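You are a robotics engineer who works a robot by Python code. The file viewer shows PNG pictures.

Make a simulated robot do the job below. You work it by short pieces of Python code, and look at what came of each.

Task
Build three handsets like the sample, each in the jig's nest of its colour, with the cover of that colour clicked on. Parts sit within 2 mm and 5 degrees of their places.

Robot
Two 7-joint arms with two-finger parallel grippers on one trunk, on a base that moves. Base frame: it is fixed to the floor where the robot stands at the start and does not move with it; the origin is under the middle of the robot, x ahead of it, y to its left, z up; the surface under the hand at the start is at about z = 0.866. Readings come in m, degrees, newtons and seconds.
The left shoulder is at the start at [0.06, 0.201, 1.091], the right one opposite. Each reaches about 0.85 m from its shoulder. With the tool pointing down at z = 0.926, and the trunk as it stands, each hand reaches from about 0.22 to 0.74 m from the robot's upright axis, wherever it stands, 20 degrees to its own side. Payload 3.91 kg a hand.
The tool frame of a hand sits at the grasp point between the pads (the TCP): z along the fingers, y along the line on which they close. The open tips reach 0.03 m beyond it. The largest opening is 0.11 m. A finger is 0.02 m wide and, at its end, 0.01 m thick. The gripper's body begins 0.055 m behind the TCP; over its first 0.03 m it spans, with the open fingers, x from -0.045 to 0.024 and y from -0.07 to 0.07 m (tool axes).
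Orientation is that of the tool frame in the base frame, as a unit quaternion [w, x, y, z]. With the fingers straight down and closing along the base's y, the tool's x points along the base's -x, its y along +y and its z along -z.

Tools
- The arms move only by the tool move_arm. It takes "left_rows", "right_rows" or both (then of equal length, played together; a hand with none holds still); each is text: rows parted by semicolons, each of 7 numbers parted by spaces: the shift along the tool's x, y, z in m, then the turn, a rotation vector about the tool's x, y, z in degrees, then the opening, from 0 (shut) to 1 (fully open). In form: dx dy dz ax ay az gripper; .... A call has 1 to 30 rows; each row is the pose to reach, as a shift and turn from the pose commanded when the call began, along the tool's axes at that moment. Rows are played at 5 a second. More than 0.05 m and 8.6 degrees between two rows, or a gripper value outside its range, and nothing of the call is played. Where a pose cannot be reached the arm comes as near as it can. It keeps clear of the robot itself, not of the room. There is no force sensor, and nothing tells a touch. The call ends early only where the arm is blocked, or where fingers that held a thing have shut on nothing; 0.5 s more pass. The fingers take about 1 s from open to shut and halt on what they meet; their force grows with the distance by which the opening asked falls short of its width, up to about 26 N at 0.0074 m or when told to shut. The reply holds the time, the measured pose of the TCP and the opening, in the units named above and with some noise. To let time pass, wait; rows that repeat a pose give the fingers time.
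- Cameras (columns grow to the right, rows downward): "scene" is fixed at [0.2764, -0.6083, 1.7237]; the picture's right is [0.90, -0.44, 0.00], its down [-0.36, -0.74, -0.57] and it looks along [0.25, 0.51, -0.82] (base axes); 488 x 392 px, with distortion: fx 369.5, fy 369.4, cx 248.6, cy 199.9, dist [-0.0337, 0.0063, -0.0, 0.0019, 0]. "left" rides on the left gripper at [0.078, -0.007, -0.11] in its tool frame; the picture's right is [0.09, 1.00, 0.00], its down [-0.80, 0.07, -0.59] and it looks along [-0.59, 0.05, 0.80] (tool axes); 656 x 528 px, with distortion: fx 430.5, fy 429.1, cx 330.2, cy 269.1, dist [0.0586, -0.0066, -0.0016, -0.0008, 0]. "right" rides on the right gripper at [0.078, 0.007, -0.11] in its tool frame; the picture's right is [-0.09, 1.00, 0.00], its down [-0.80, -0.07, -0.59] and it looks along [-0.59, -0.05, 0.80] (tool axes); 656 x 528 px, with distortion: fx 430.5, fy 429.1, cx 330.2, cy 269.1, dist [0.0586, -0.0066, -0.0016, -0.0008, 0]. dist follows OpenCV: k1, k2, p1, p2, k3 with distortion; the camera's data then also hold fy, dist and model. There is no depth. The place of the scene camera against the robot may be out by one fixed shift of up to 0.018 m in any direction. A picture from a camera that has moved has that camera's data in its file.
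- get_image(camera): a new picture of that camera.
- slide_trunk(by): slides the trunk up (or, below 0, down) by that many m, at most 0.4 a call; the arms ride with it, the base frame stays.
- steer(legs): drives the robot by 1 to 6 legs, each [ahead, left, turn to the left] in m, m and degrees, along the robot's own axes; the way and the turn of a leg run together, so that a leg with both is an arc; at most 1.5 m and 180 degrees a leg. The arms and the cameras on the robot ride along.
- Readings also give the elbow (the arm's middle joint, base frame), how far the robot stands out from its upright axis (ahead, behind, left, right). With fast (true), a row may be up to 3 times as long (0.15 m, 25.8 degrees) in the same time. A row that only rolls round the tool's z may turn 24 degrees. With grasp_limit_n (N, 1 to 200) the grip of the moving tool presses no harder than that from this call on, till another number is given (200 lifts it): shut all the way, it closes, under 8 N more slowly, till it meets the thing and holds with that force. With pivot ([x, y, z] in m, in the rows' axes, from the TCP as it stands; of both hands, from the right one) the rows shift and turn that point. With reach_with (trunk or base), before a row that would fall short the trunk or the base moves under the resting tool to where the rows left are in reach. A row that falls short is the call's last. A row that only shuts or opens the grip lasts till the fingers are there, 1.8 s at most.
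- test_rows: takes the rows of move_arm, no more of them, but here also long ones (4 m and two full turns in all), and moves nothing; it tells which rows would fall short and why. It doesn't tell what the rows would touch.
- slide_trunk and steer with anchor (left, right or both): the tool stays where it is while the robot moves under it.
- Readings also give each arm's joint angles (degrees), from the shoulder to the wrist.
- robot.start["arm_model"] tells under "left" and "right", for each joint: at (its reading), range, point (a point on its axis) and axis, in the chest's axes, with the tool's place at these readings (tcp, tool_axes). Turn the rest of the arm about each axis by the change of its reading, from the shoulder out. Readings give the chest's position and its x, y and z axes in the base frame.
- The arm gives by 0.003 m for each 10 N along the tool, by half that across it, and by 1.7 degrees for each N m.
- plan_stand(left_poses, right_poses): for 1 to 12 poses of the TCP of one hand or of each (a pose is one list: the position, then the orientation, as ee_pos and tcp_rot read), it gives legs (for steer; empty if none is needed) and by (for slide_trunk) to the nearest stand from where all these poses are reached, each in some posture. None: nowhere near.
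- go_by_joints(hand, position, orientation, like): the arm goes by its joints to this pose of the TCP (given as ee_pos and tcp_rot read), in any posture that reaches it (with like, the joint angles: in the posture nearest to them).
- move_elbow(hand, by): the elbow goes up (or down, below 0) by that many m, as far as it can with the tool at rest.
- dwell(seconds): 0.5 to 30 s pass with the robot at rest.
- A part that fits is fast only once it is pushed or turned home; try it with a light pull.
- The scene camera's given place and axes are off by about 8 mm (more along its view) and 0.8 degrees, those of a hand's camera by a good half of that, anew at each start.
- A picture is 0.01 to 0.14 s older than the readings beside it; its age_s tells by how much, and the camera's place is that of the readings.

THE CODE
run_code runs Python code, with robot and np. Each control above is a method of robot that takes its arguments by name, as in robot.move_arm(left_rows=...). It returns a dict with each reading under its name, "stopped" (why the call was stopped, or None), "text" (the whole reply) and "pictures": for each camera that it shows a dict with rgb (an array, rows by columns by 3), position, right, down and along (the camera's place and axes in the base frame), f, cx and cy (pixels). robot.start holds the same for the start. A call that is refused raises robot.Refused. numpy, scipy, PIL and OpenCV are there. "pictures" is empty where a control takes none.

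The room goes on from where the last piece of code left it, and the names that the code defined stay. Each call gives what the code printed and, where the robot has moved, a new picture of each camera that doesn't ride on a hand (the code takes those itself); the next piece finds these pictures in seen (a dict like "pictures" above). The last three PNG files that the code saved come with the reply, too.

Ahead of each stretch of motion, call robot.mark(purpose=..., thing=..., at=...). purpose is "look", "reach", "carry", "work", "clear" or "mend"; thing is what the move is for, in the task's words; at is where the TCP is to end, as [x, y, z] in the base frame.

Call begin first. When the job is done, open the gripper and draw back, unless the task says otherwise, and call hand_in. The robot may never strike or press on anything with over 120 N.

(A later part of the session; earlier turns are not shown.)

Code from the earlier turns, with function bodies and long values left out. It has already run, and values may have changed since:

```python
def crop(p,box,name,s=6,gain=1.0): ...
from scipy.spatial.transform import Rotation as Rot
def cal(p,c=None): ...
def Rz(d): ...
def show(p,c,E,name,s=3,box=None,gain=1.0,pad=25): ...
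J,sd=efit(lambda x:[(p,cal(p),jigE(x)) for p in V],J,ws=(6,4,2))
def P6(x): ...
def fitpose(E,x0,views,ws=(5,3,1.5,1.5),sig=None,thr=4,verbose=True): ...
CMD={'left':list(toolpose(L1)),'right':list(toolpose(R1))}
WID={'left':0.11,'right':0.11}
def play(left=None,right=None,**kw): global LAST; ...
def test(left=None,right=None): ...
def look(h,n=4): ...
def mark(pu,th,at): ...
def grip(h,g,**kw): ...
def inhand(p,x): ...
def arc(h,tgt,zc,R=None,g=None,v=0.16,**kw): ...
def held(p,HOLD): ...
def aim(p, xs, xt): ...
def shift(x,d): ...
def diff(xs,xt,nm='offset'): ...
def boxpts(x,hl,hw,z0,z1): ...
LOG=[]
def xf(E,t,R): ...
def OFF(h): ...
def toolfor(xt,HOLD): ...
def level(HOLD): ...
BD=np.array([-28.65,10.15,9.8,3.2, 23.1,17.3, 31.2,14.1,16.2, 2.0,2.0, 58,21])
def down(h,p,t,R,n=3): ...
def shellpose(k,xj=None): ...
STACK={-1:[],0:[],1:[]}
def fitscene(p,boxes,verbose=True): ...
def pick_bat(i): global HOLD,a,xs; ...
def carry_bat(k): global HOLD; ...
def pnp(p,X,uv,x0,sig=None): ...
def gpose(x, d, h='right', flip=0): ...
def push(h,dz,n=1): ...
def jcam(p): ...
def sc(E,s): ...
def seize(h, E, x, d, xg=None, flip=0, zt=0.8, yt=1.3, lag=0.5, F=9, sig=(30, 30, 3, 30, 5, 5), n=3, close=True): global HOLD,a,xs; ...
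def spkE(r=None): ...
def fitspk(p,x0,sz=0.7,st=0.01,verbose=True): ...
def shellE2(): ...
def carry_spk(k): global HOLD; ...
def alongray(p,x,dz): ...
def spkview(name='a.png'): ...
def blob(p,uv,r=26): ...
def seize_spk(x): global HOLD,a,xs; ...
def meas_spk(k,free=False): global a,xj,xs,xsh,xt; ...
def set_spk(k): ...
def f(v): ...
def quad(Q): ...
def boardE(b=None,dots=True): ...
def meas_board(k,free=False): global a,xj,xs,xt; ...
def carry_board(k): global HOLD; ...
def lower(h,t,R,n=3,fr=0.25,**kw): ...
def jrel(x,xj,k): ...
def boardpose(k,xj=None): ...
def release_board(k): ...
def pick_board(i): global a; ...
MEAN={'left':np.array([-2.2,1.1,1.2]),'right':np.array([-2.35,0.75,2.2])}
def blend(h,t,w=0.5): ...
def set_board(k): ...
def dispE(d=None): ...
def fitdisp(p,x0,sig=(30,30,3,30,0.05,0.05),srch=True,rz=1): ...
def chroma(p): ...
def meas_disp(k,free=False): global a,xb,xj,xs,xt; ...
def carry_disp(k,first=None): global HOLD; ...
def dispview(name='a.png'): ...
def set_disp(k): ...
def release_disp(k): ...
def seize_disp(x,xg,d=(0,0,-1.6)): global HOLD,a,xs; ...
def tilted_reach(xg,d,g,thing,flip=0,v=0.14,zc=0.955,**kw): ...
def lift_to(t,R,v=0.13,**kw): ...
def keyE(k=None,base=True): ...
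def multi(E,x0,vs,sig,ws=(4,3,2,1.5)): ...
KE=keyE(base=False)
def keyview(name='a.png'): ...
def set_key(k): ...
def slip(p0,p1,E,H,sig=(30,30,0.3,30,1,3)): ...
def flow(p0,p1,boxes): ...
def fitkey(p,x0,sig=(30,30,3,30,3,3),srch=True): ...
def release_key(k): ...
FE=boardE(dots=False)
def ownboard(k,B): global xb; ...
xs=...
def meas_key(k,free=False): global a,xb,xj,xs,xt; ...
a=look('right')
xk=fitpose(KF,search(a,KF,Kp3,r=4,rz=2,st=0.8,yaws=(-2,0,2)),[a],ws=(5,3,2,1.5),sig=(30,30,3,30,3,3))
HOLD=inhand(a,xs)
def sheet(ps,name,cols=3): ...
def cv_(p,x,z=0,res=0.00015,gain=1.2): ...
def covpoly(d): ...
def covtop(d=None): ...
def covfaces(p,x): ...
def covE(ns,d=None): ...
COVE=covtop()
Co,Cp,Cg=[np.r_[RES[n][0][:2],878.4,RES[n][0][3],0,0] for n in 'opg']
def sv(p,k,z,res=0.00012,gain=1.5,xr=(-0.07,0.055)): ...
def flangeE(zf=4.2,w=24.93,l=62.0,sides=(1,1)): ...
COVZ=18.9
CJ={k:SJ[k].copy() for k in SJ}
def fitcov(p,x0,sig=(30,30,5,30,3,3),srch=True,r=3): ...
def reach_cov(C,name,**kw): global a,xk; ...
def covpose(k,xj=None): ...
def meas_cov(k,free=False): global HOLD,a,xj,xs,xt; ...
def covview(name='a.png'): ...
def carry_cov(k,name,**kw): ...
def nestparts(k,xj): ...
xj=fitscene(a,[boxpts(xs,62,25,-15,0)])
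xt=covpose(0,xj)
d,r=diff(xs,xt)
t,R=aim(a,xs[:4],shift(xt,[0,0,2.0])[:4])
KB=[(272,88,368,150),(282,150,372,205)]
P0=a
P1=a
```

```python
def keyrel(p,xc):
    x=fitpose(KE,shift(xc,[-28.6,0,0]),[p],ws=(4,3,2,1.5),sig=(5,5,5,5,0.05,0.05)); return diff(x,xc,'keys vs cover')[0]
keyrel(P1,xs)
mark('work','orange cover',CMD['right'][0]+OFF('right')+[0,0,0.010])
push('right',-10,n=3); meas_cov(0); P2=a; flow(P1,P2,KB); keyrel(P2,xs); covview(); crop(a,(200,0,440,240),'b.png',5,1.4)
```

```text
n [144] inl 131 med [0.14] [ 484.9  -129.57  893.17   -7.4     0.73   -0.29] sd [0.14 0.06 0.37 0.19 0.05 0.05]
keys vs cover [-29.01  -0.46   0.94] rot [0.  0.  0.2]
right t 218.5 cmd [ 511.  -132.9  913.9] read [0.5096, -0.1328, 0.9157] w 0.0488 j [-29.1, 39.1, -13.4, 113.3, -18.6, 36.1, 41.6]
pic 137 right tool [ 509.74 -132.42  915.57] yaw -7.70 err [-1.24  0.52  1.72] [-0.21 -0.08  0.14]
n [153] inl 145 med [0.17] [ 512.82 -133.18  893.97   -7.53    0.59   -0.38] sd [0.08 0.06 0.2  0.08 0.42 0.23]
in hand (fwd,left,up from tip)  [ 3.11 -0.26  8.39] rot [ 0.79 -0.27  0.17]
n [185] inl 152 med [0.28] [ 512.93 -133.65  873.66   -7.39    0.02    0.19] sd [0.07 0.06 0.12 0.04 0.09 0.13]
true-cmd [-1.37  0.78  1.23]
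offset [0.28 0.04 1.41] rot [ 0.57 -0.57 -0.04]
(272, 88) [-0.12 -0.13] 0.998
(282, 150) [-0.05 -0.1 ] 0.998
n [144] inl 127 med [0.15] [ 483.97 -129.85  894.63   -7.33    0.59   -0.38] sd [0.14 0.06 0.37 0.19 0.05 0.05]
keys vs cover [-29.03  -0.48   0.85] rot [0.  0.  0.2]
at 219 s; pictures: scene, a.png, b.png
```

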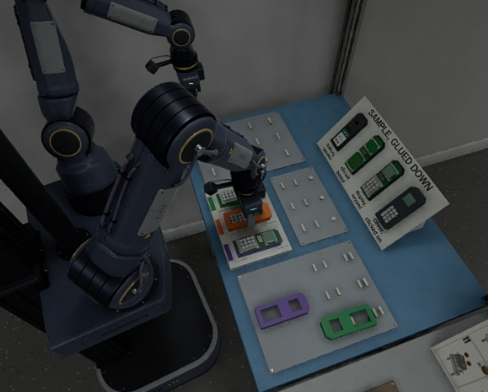

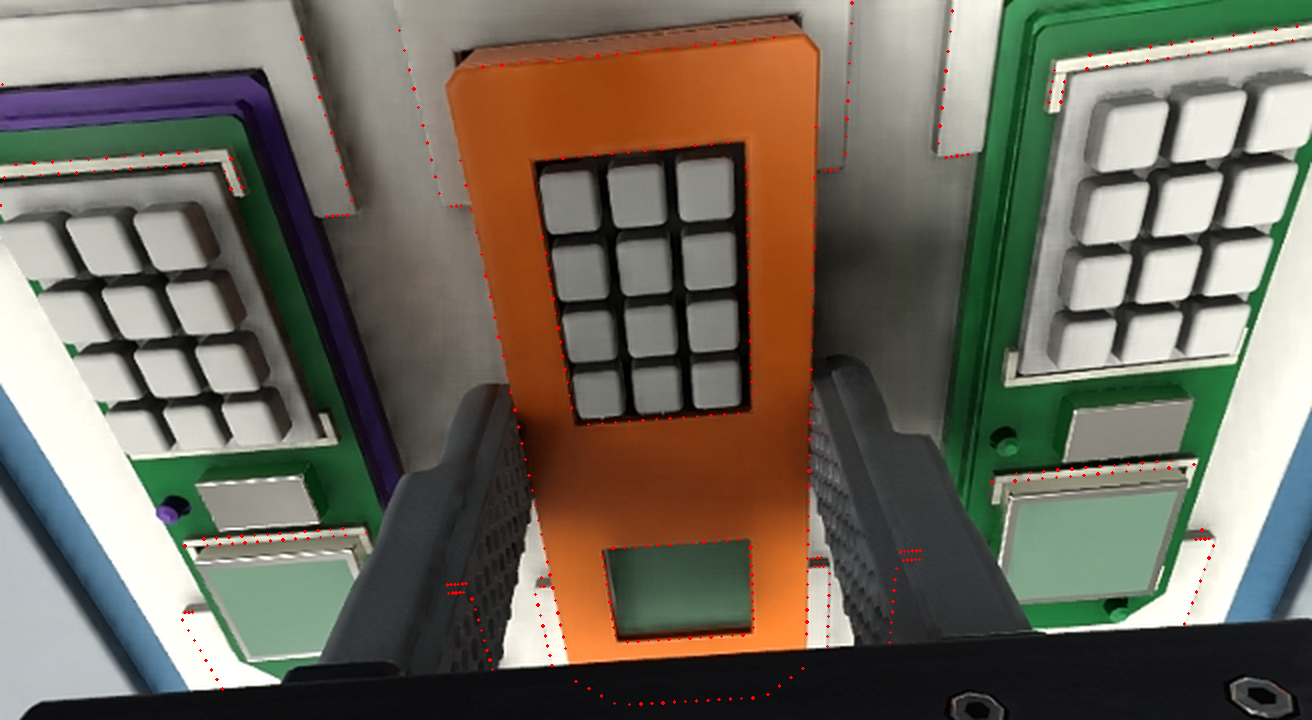

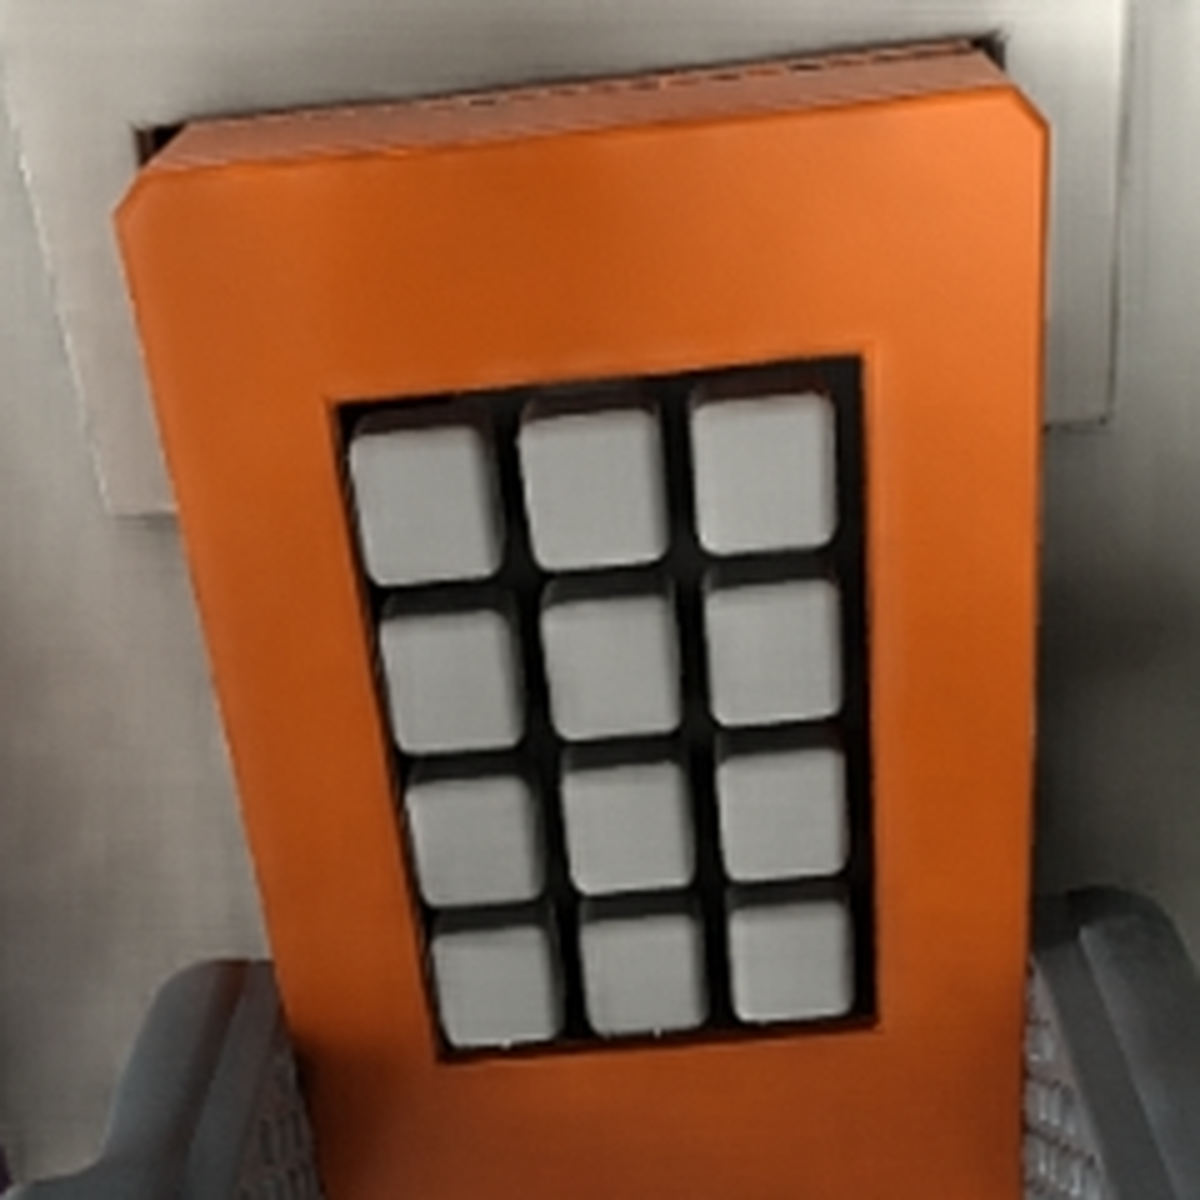

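```python
COVZ=18.4
def finish_cov(k,name,dz):
    mark('carry',name+' handset',CMD['right'][0]+OFF('right')-[0,0,dz/1e3]); push('right',dz)
    mark('clear',name+' cover',CMD['right'][0]+[0,0,0.04]); grip('right',0.061)
    d,r=meas_cov(k,True); keyrel(a,xs); covview('b.png'); assert abs(d[2])<0.8 and abs(r[1])<1.0
    CJ[k]=jrel(xs,xj,k); STACK[k].append('cover'); print(CJ[k])
finish_cov(0,'orange',2.7)
reach_cov(Cp,'purple',n=15)
```

```text
right t 219.0 cmd [ 511.  -132.9  911.2] read [0.5097, -0.1331, 0.9133] w 0.0488 j [-29.0, 39.4, -13.4, 113.3, -18.6, 35.8, 41.5]
right t 220.1 cmd [ 511.  -132.9  911.2] read [0.5099, -0.1327, 0.9135] w 0.0612 j [-28.9, 39.4, -13.3, 113.2, -18.5, 36.0, 41.4]
pic 138 right tool [ 510.38 -131.68  912.95] yaw -7.66 err [-0.61  1.25  1.8 ] [-0.12  0.06  0.18]
n [176] inl 166 med [0.18] [ 513.21 -132.85  891.01   -7.43    0.75   -0.15] sd [0.09 0.06 0.19 0.08 0.69 0.24]
in hand (fwd,left,up from tip)  [ 2.98 -0.73  8.06] rot [ 0.87 -0.2   0.23]
n [179] inl 140 med [0.31] [ 513.32 -133.37  872.36   -7.43    0.02    0.12] sd [0.07 0.07 0.13 0.04 0.1  0.13]
true-cmd [-1.07  1.23  2.6 ]
offset [0.31 0.09 0.25] rot [ 0.73 -0.27  0.1 ]
n [144] inl 131 med [0.12] [ 484.33 -129.53  891.85   -7.28    0.74   -0.15] sd [0.13 0.06 0.36 0.18 0.05 0.05]
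keys vs cover [-29.06  -0.43   0.92] rot [-0.    0.    0.15]
[-0.2139056   0.51199542  0.00081662]
right t 223.8 cmd [ 472.5 -395.5  912.8] read [0.4705, -0.3961, 0.9143] w 0.0612 j [6.4, 22.8, -21.1, 117.0, -18.3, 34.2, -3.8]
pic 139 right tool [ 471.8  -394.44  913.84] yaw -7.20 err [-0.72  1.08  1.04] [-0.1   0.07  0.06]
n [178] inl 152 med [0.24] [ 475.4  -394.42  877.02   -7.16   -0.06   -0.11] sd [0.09 0.07 0.23 0.09 0.71 0.26]
in hand (fwd,left,up from tip)  [ 3.6   0.55 -6.81] rot [ 0.05 -0.16  0.04]
at 224 s; pictures: scene, b.png, a.png
```

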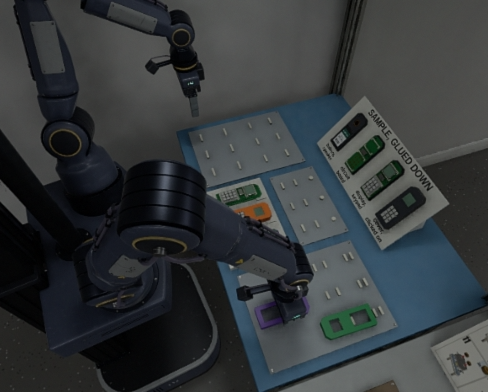

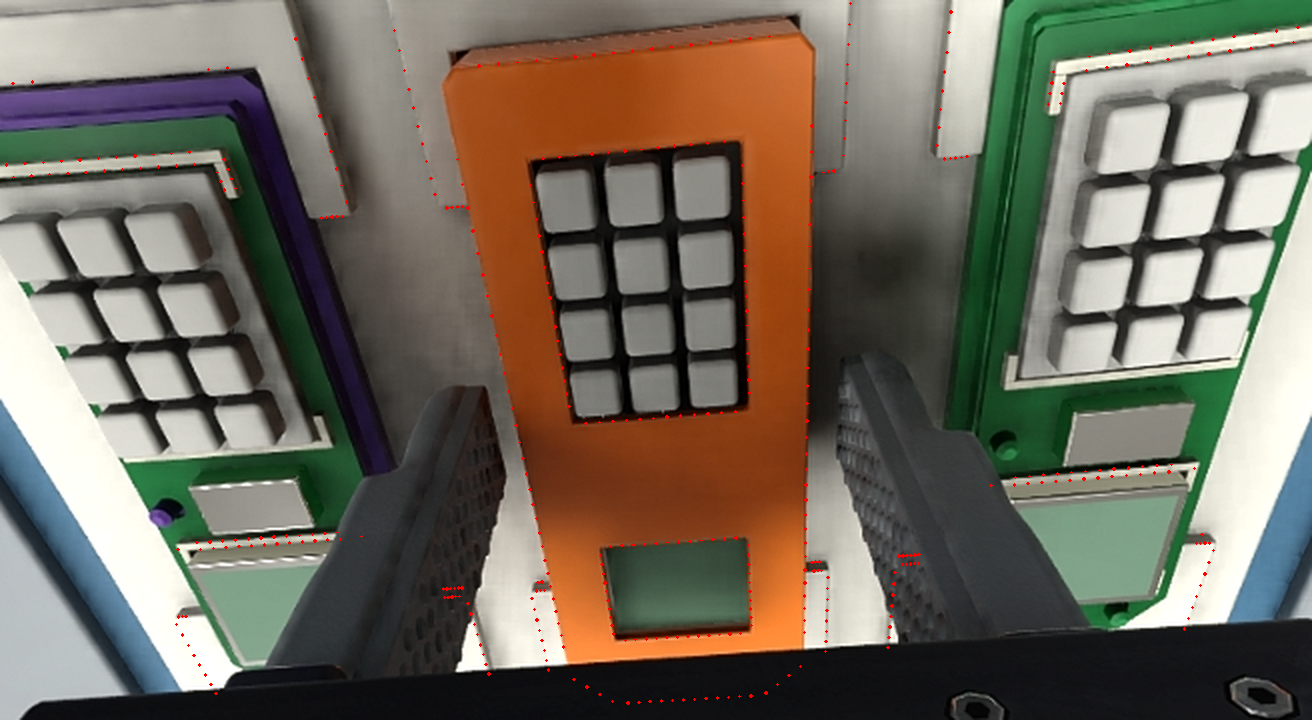

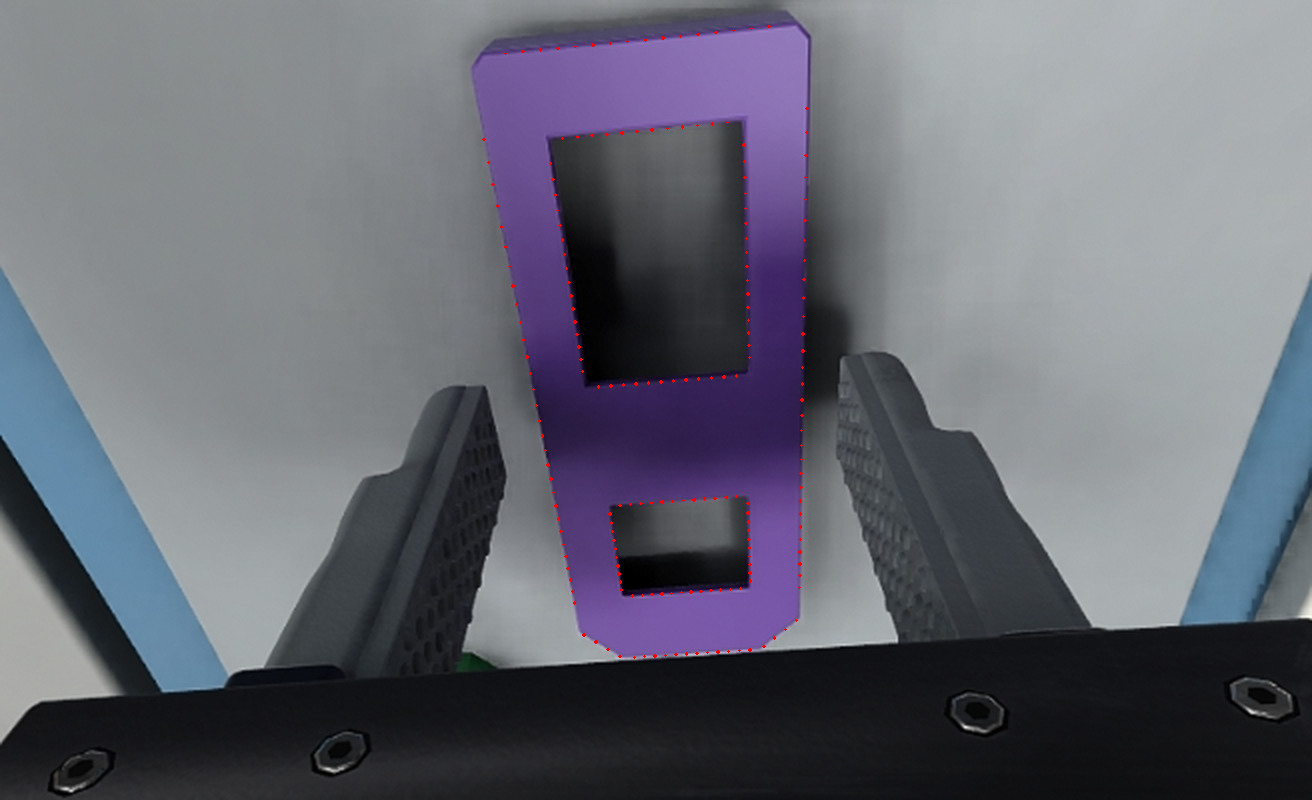

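```python
COVZ=18.55
seize('right',COVE,xk,[-4,0,-7],xg=shift(np.r_[xk[:4],0,0],[0,-0.2,0]),sig=(30,30,5,30,3,3),zt=1.4,yt=1.6,F=26,n=3,lag=0.3)
assert 0.047<WID['right']<0.051
carry_cov(-1,'purple'); crop(a,(430,0,656,330),'b.png',4,1.3)
```

```text
right t 224.7 cmd [ 472.1 -395.2  898.7] read [0.4719, -0.3949, 0.9008] w 0.0612 j [7.3, 25.1, -21.0, 117.2, -18.1, 31.5, -3.9]
pic 140 right tool [ 471.6  -394.83  901.84] yaw -7.15 err [-0.53  0.37  3.15] [-0.13  0.19  0.08]
n [175] inl 146 med [0.24] [ 475.07 -395.24  879.45   -7.16    0.15   -0.33] sd [0.09 0.06 0.19 0.08 0.78 0.23]
in hand (fwd,left,up from tip)  [3.54 0.04 7.62] rot [ 0.19 -0.45 -0.01]
tip error (tool axes) [ 0.41  0.06 -0.59]
right t 226.0 cmd [ 472.1 -395.2  898.7] read [0.4716, -0.3946, 0.9013] w 0.0496 j [7.9, 24.9, -20.6, 117.2, -17.6, 31.6, -4.5]
pic 141 right tool [ 472.08 -394.1   901.45] yaw -7.17 err [-0.05  1.1   2.77] [0.27 0.1  0.06]
n [154] inl 115 med [0.26] [ 475.86 -394.68  878.7    -7.24    0.12   -0.2 ] sd [0.1  0.07 0.23 0.09 0.84 0.25]
in hand (fwd,left,up from tip)  [ 3.85 -0.25  7.25] rot [-0.24 -0.28 -0.06]
right t 229.0 cmd [ 501.1 -211.9  919.9] read [0.5, -0.2106, 0.9218] w 0.0496 j [-19.1, 31.4, -14.7, 118.5, -21.5, 35.1, 31.5]
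pic 142 right tool [ 499.95 -211.3   919.72] yaw -7.19 err [-1.15  0.6  -0.15] [ 0.07  0.05 -0.03]
n [156] inl 132 med [0.25] [ 503.8  -212.04  896.88   -7.18   -0.04   -0.39] sd [0.11 0.06 0.22 0.09 0.43 0.23]
in hand (fwd,left,up from tip)  [ 3.94 -0.27  7.16] rot [-0.1  -0.44  0.01]
n [176] inl 145 med [0.22] [ 513.64 -134.08  871.97   -7.46   -0.18    0.17] sd [0.11 0.08 0.15 0.08 0.15 0.16]
true-cmd [-1.76  1.1   0.79]
offset [-0.01  0.68  6.11] rot [ 0.15 -0.55  0.23]
at 229 s; pictures: scene, a.png, b.png
```

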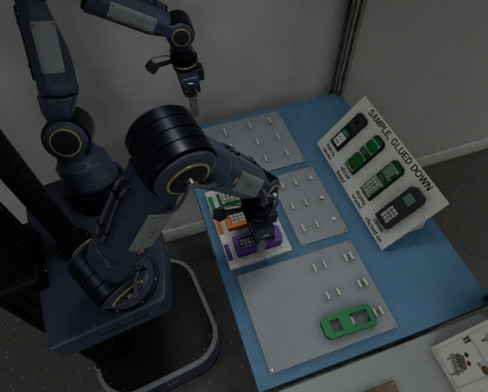

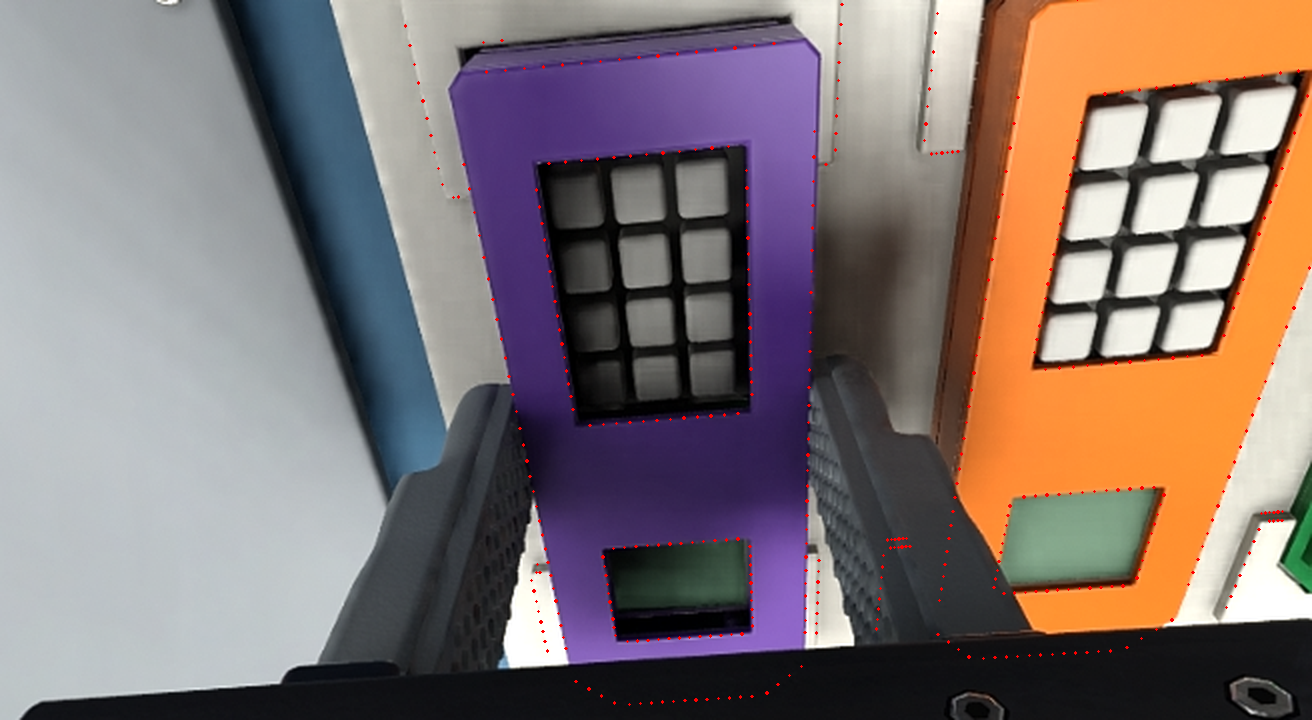

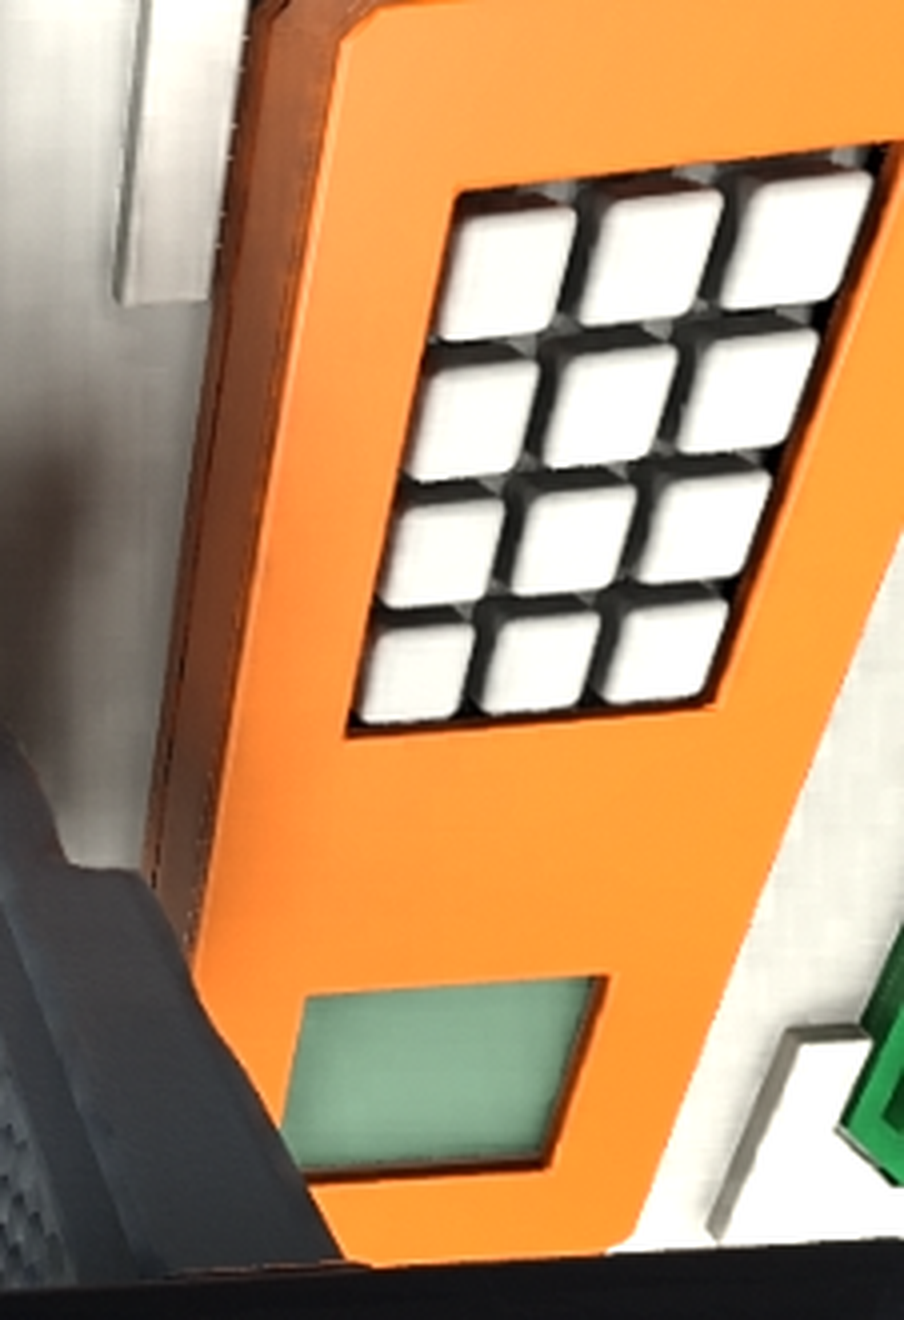

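```python
x_=fitpose(KE,shift(xs,[-28.4,-0.5,-5.5]),[a],ws=(4,3,2,1.5),sig=(5,5,5,5,0.05,0.05)); diff(x_,xs,'keys')
def seat_cov(k,z=1.3):
    t,R=aim(a,xs[:4],shift(xt,[0,0,z])[:4]); t=blend('right',t); t[2]-=0.6*(MEAN['right'][2]-LOG[-1][2][2])/1e3
    R=(Rot.from_matrix([R,R,CMD['right'][1]]).mean()).as_matrix()
    lower('right',t,R,4,0.15); d,r=meas_cov(k); covview(); crop(a,(200,0,440,240),'b.png',5,1.4); return d,r
seat_cov(-1)
```

```text
n [140] inl 112 med [0.17] [ 476.14 -209.33  890.01   -7.09   -0.04   -0.39] sd [0.18 0.07 0.5  0.21 0.05 0.05]
keys [-27.83  -0.76  -6.69] rot [ 0.   -0.    0.09]
right t 230.3 cmd [ 501.  -212.3  914.2] read [0.4994, -0.212, 0.9168] w 0.0495 j [-18.7, 32.1, -14.9, 118.5, -21.7, 34.2, 31.4]
pic 143 right tool [ 500.44 -212.88  915.88] yaw -7.12 err [-0.55 -0.55  1.66] [0.03 0.16 0.19]
n [154] inl 129 med [0.19] [ 504.18 -213.63  893.1    -7.11   -0.     -0.3 ] sd [0.11 0.06 0.22 0.08 0.42 0.23]
in hand (fwd,left,up from tip)  [ 3.87 -0.28  7.23] rot [-0.01 -0.47  0.01]
n [169] inl 137 med [0.17] [ 513.16 -134.59  873.16   -7.46   -0.18    0.31] sd [0.1  0.07 0.13 0.07 0.12 0.15]
true-cmd [-0.76  0.48  1.4 ]
offset [ 0.96 -0.26  1.14] rot [ 0.18 -0.61  0.3 ]
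at 230 s; pictures: scene, a.png, b.png
```

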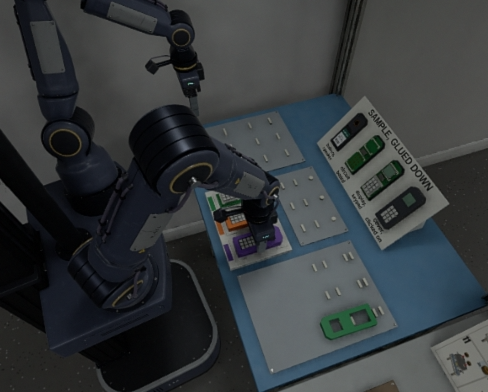

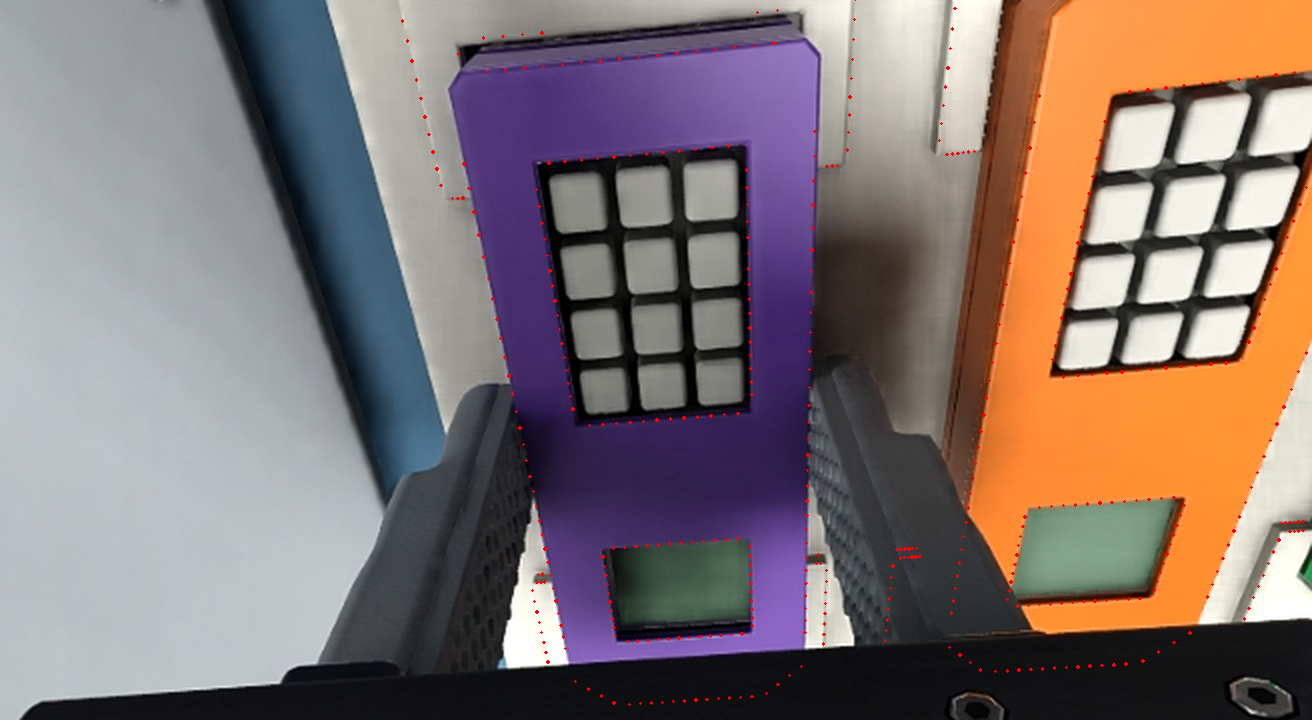

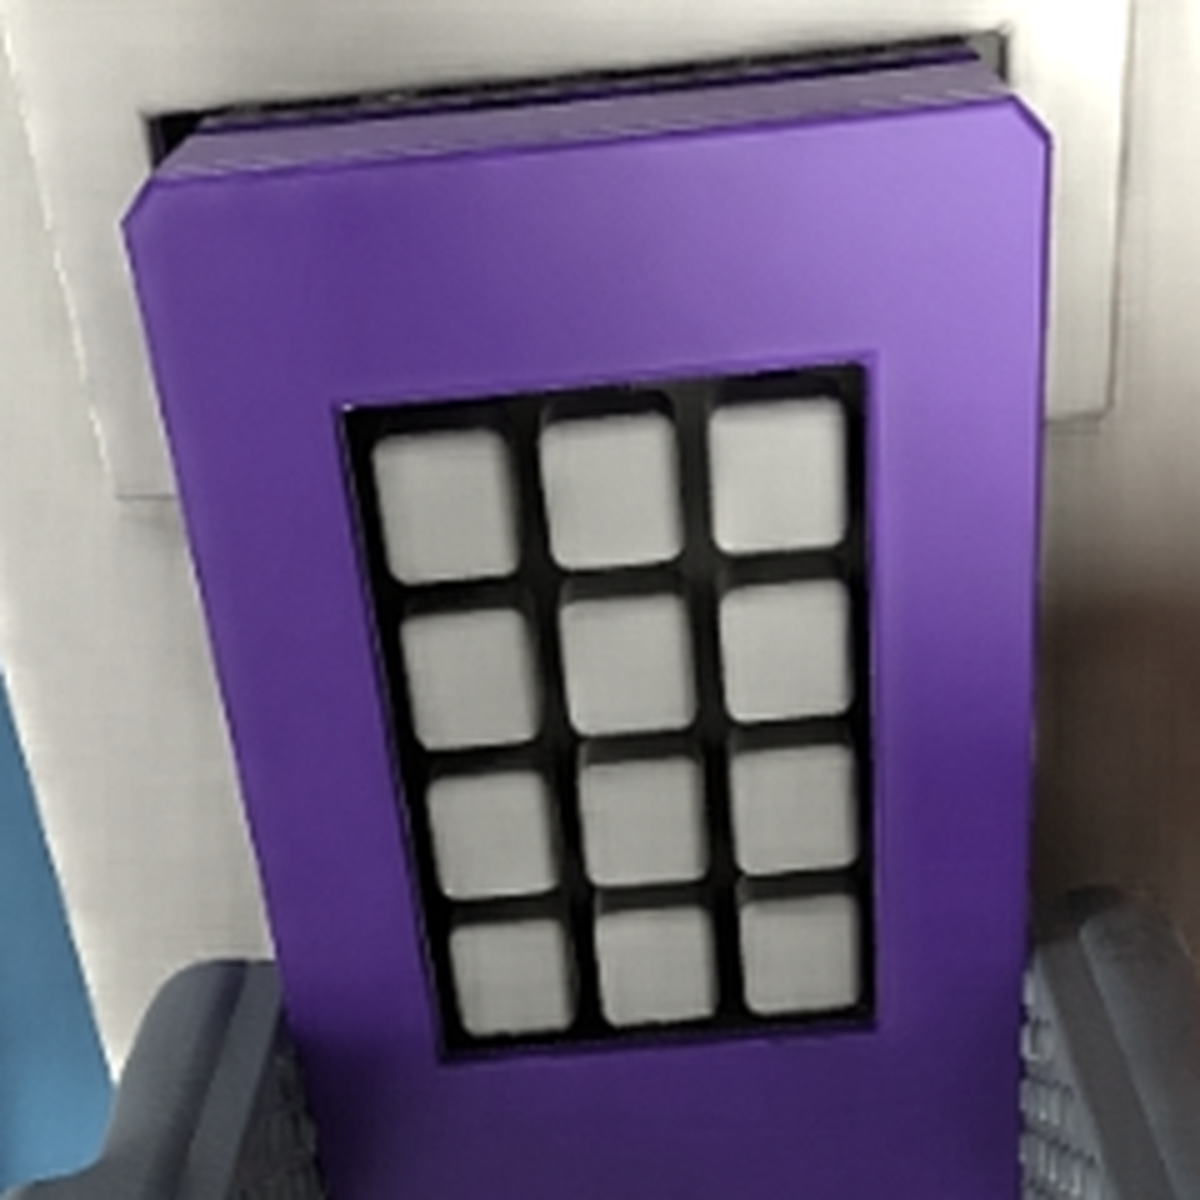

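```python
def press_cov(k,name,dxy,dyaw,dz):
    global P1
    p0,R0_=CMD['right']; p1=p0+Rz(J[3])@np.r_[dxy,0]/1e3; R=Rz(dyaw)@R0_
    mark('work',name+' cover',p1+OFF('right')-[0,0,0.0015])
    play(right=[(p1-[0,0,z/1e3],R,0) for z in (0.3,0.3*dz,0.75*dz,dz)])
    d,r=meas_cov(k); P1=a; kr=keyrel(a,xs); crop(a,(200,0,440,240),'a.png',5,1.4); return d,r,kr
def pull_cov(k,name):
    up=LOG[-1][2][2]-1.3+2.0
    mark('work',name+' cover',CMD['right'][0]+OFF('right')+[0,0,up/1e3])
    push('right',-up,n=3); d,r=meas_cov(k); flow(P1,a,KB); kr=keyrel(a,xs); crop(a,(200,0,440,240),'b.png',5,1.4); return d,r,kr
keyrel(a,xs)
d,r,kr=press_cov(-1,'purple',[-0.7,0.1],-0.2,10)
assert d[2]<0.6
pull_cov(-1,'purple')
```

```text
n [144] inl 138 med [0.13] [ 475.67 -209.77  891.8    -7.09   -0.     -0.3 ] sd [0.14 0.06 0.38 0.18 0.05 0.05]
keys vs cover [-28.78   0.3   -1.15] rot [0.   0.   0.02]
right t 231.2 cmd [ 500.3 -212.1  904.2] read [0.4999, -0.211, 0.9136] w 0.0496 j [-18.4, 32.7, -14.9, 118.4, -21.5, 33.6, 31.6]
pic 144 right tool [ 498.91 -212.3   913.34] yaw -7.70 err [-1.41 -0.16  9.12] [ 0.16 -0.07 -0.19]
n [155] inl 143 med [0.21] [ 502.49 -212.97  890.99   -7.73    0.24   -0.37] sd [0.08 0.06 0.2  0.08 0.43 0.24]
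in hand (fwd,left,up from tip)  [ 3.63 -0.25  7.65] rot [ 0.07 -0.32 -0.02]
n [163] inl 136 med [0.18] [ 512.1  -134.06  873.11   -7.58   -0.15    0.22] sd [0.1  0.08 0.14 0.07 0.13 0.16]
true-cmd [-0.32  0.33  8.96]
offset [ 0.52 -0.21 -0.88] rot [ 0.39 -0.59 -0.2 ]
n [144] inl 139 med [0.08] [ 474.25 -209.01  891.83   -7.23    0.24   -0.37] sd [0.13 0.05 0.36 0.17 0.05 0.05]
keys vs cover [-28.51   0.13   1.03] rot [0.  0.  0.5]
right t 232.2 cmd [ 500.3 -212.1  913.9] read [0.4999, -0.2124, 0.9163] w 0.0495 j [-18.8, 32.0, -15.1, 118.7, -21.6, 34.1, 31.8]
pic 145 right tool [ 499.66 -211.69  916.86] yaw -7.57 err [-0.66  0.45  2.98] [ 0.08  0.09 -0.06]
n [154] inl 144 med [0.23] [ 503.18 -212.39  894.51   -7.6     0.19   -0.21] sd [0.08 0.06 0.2  0.08 0.43 0.24]
in hand (fwd,left,up from tip)  [ 3.63 -0.25  7.66] rot [ 0.12 -0.31 -0.03]
n [163] inl 139 med [0.21] [ 513.27 -132.69  874.17   -7.37   -0.24    0.2 ] sd [0.11 0.08 0.14 0.08 0.15 0.17]
true-cmd [-1.04 -0.45  1.64]
offset [-0.15 -1.09  1.46] rot [ 0.43 -0.42 -0.28]
(272, 88) [ 0.1  -0.08] 0.998
(282, 150) [ 0.06 -0.09] 0.998
n [144] inl 138 med [0.1] [ 474.93 -208.46  895.4    -7.09    0.19   -0.21] sd [0.13 0.05 0.36 0.17 0.05 0.05]
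keys vs cover [-28.53   0.16   0.99] rot [0.   0.   0.51]
at 232 s; pictures: scene, a.png, b.png
```

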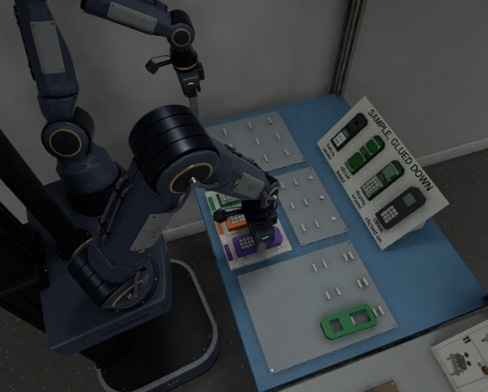

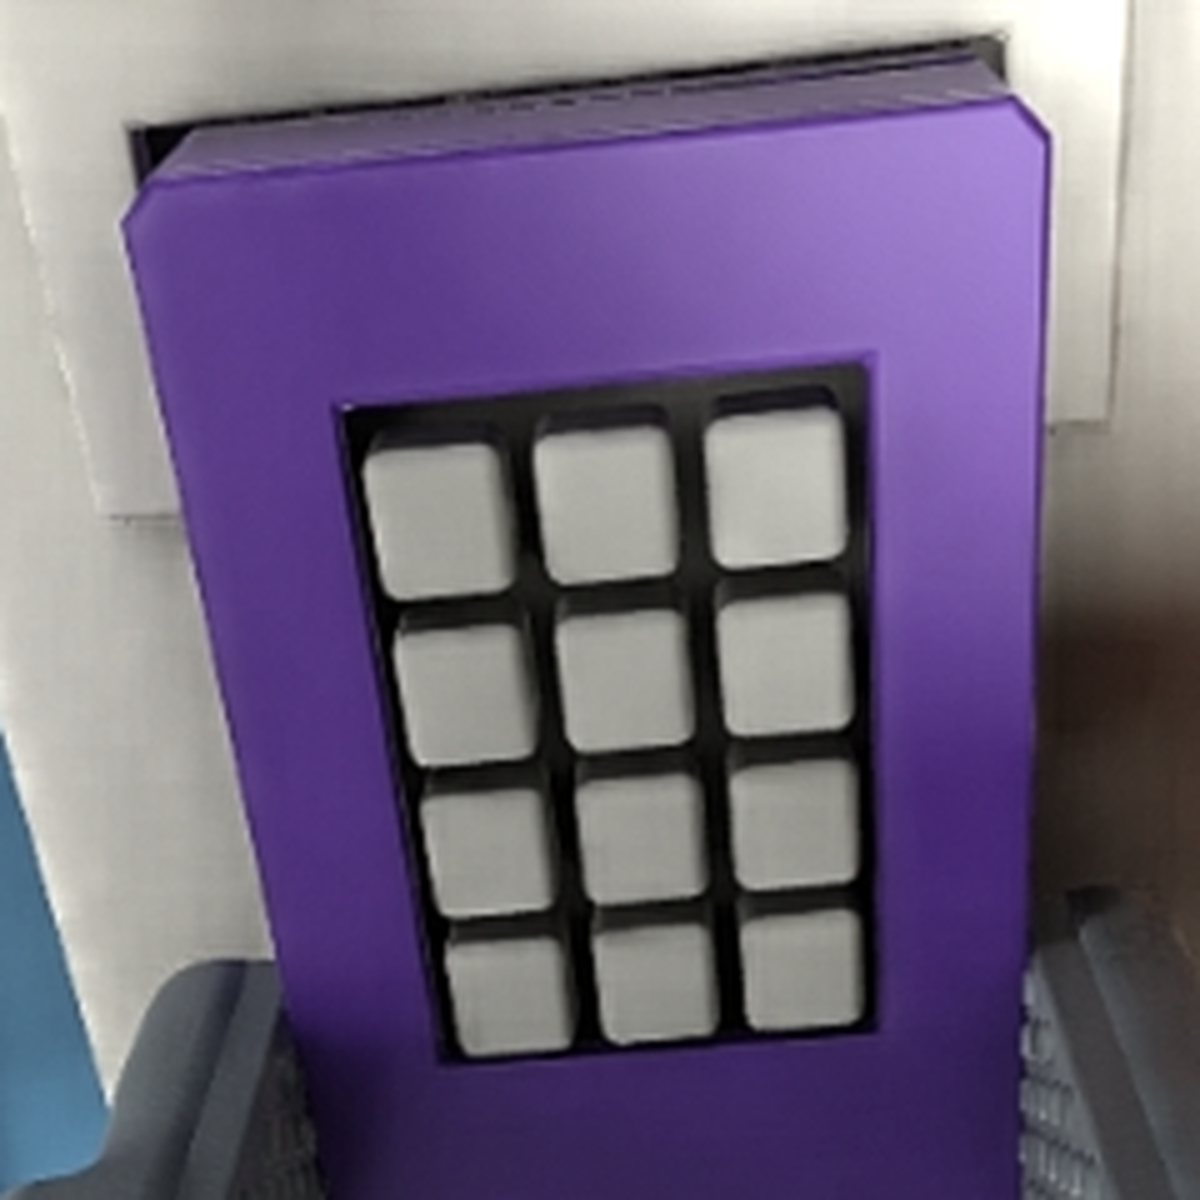

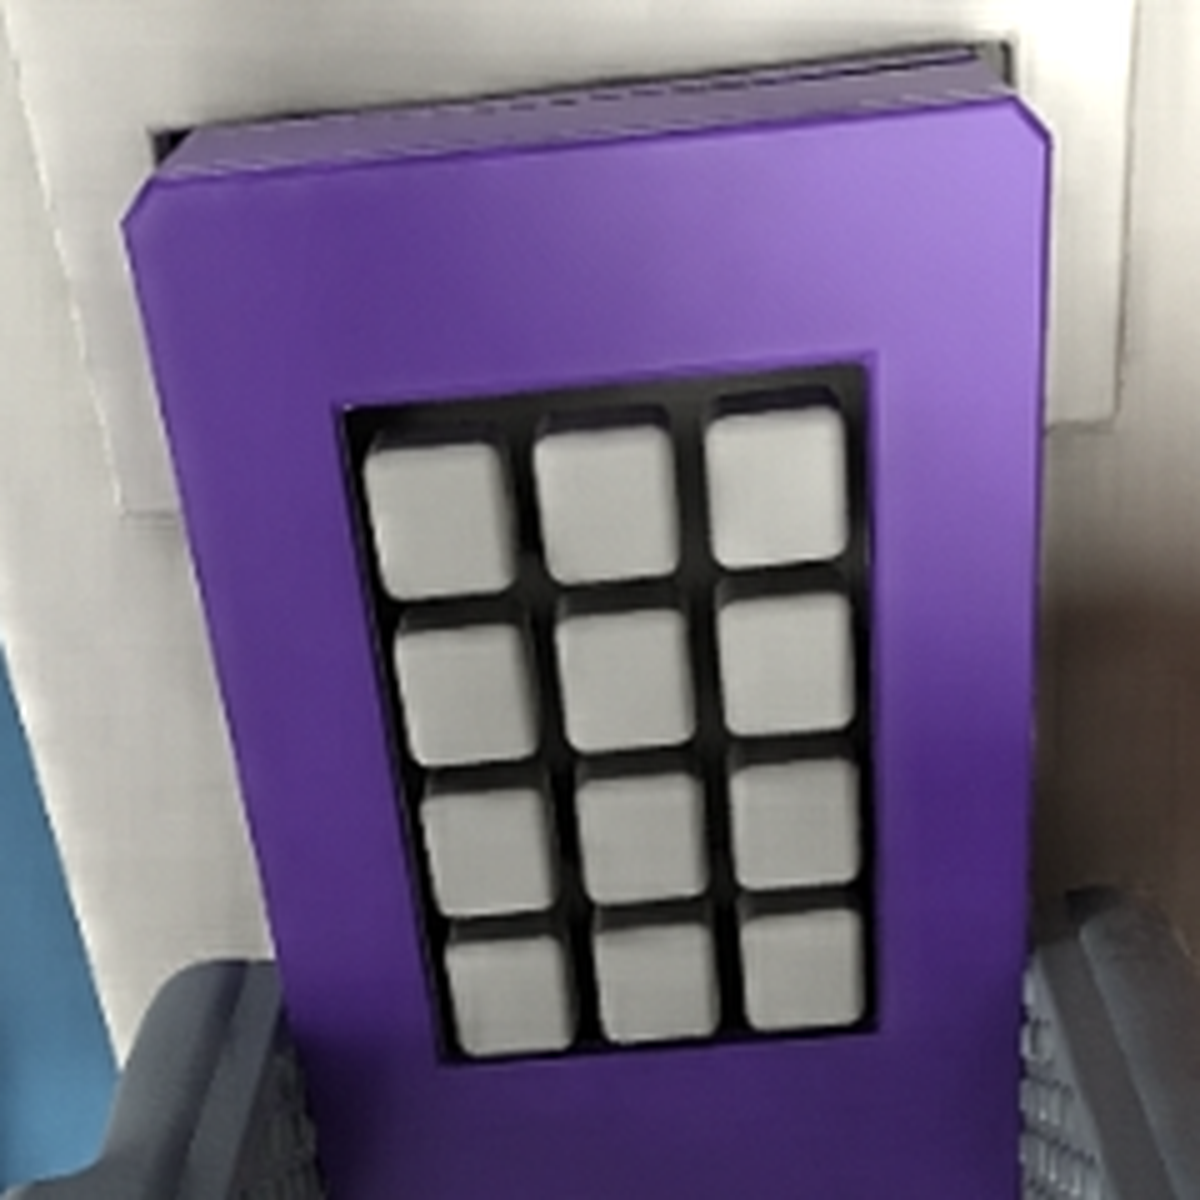

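```python
def finish_cov(k,name,dz,z0):
    mark('carry',name+' handset',CMD['right'][0]+OFF('right')-[0,0,dz/1e3]); push('right',dz)
    mark('clear',name+' cover',CMD['right'][0]+[0,0,0.04]); grip('right',0.061)
    d,r=meas_cov(k,True); keyrel(a,xs); covview('b.png'); assert abs(d[2]-z0)<0.8 and abs(r[1])<1.2
    CJ[k]=jrel(xs,xj,k); STACK[k].append('cover'); print(CJ[k])
finish_cov(-1,'purple',3.0,d[2])
# is the turned pose over the green nest in reach from the grasp?
tg,Rg=gpose(Cg,[4,0,-7],flip=180); tn,Rn=gpose(covpose(1),[4,0,-7],flip=180)
test(right=[(tg+[0,0,0.05],Rg,0.061),(tg,Rg,0.061)]+[(tg+(tn-tg)*u+[0,0,0.05],Rz(182*u)@Rg,0.061) for u in np.linspace(0,1,7)]+[(tn,Rn,0.061)])
print([ (j['at'],j['range']) for j in (robot.start['arm_model']['right']['joints'] if isinstance(robot.start['arm_model']['right'],dict) and 'joints' in robot.start['arm_model']['right'] else [])])
```

```text
right t 232.7 cmd [ 500.3 -212.1  910.9] read [0.4987, -0.2125, 0.9156] w 0.0495 j [-18.6, 32.3, -15.1, 118.8, -21.6, 33.5, 31.7]
right t 233.7 cmd [ 500.3 -212.1  910.9] read [0.4984, -0.2113, 0.914] w 0.061 j [-18.6, 32.4, -15.1, 118.9, -21.6, 33.5, 31.7]
pic 146 right tool [ 498.14 -212.43  913.97] yaw -7.61 err [-2.17 -0.29  3.09] [ 0.19 -0.02 -0.1 ]
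n [175] inl 162 med [0.14] [ 502.09 -212.68  892.69   -7.76    0.11    0.13] sd [0.08 0.06 0.18 0.08 0.67 0.22]
in hand (fwd,left,up from tip)  [3.94 0.21 8.72] rot [-0.08  0.12 -0.15]
n [149] inl 122 med [0.18] [ 512.42 -133.3   874.16   -7.46   -0.08    0.21] sd [0.11 0.08 0.15 0.09 0.14 0.17]
true-cmd [-1.55 -0.48  1.97]
offset [-0.31 -0.75 -0.14] rot [ 0.19 -0.08 -0.35]
n [144] inl 134 med [0.12] [ 473.88 -208.86  893.34   -7.22    0.11    0.13] sd [0.14 0.05 0.36 0.18 0.05 0.05]
keys vs cover [-28.46  -0.02   0.58] rot [-0.    0.    0.54]
[-0.0075976  -0.08037125 -0.29990146]
every row is in reach
[]
at 234 s; pictures: scene, b.png
```

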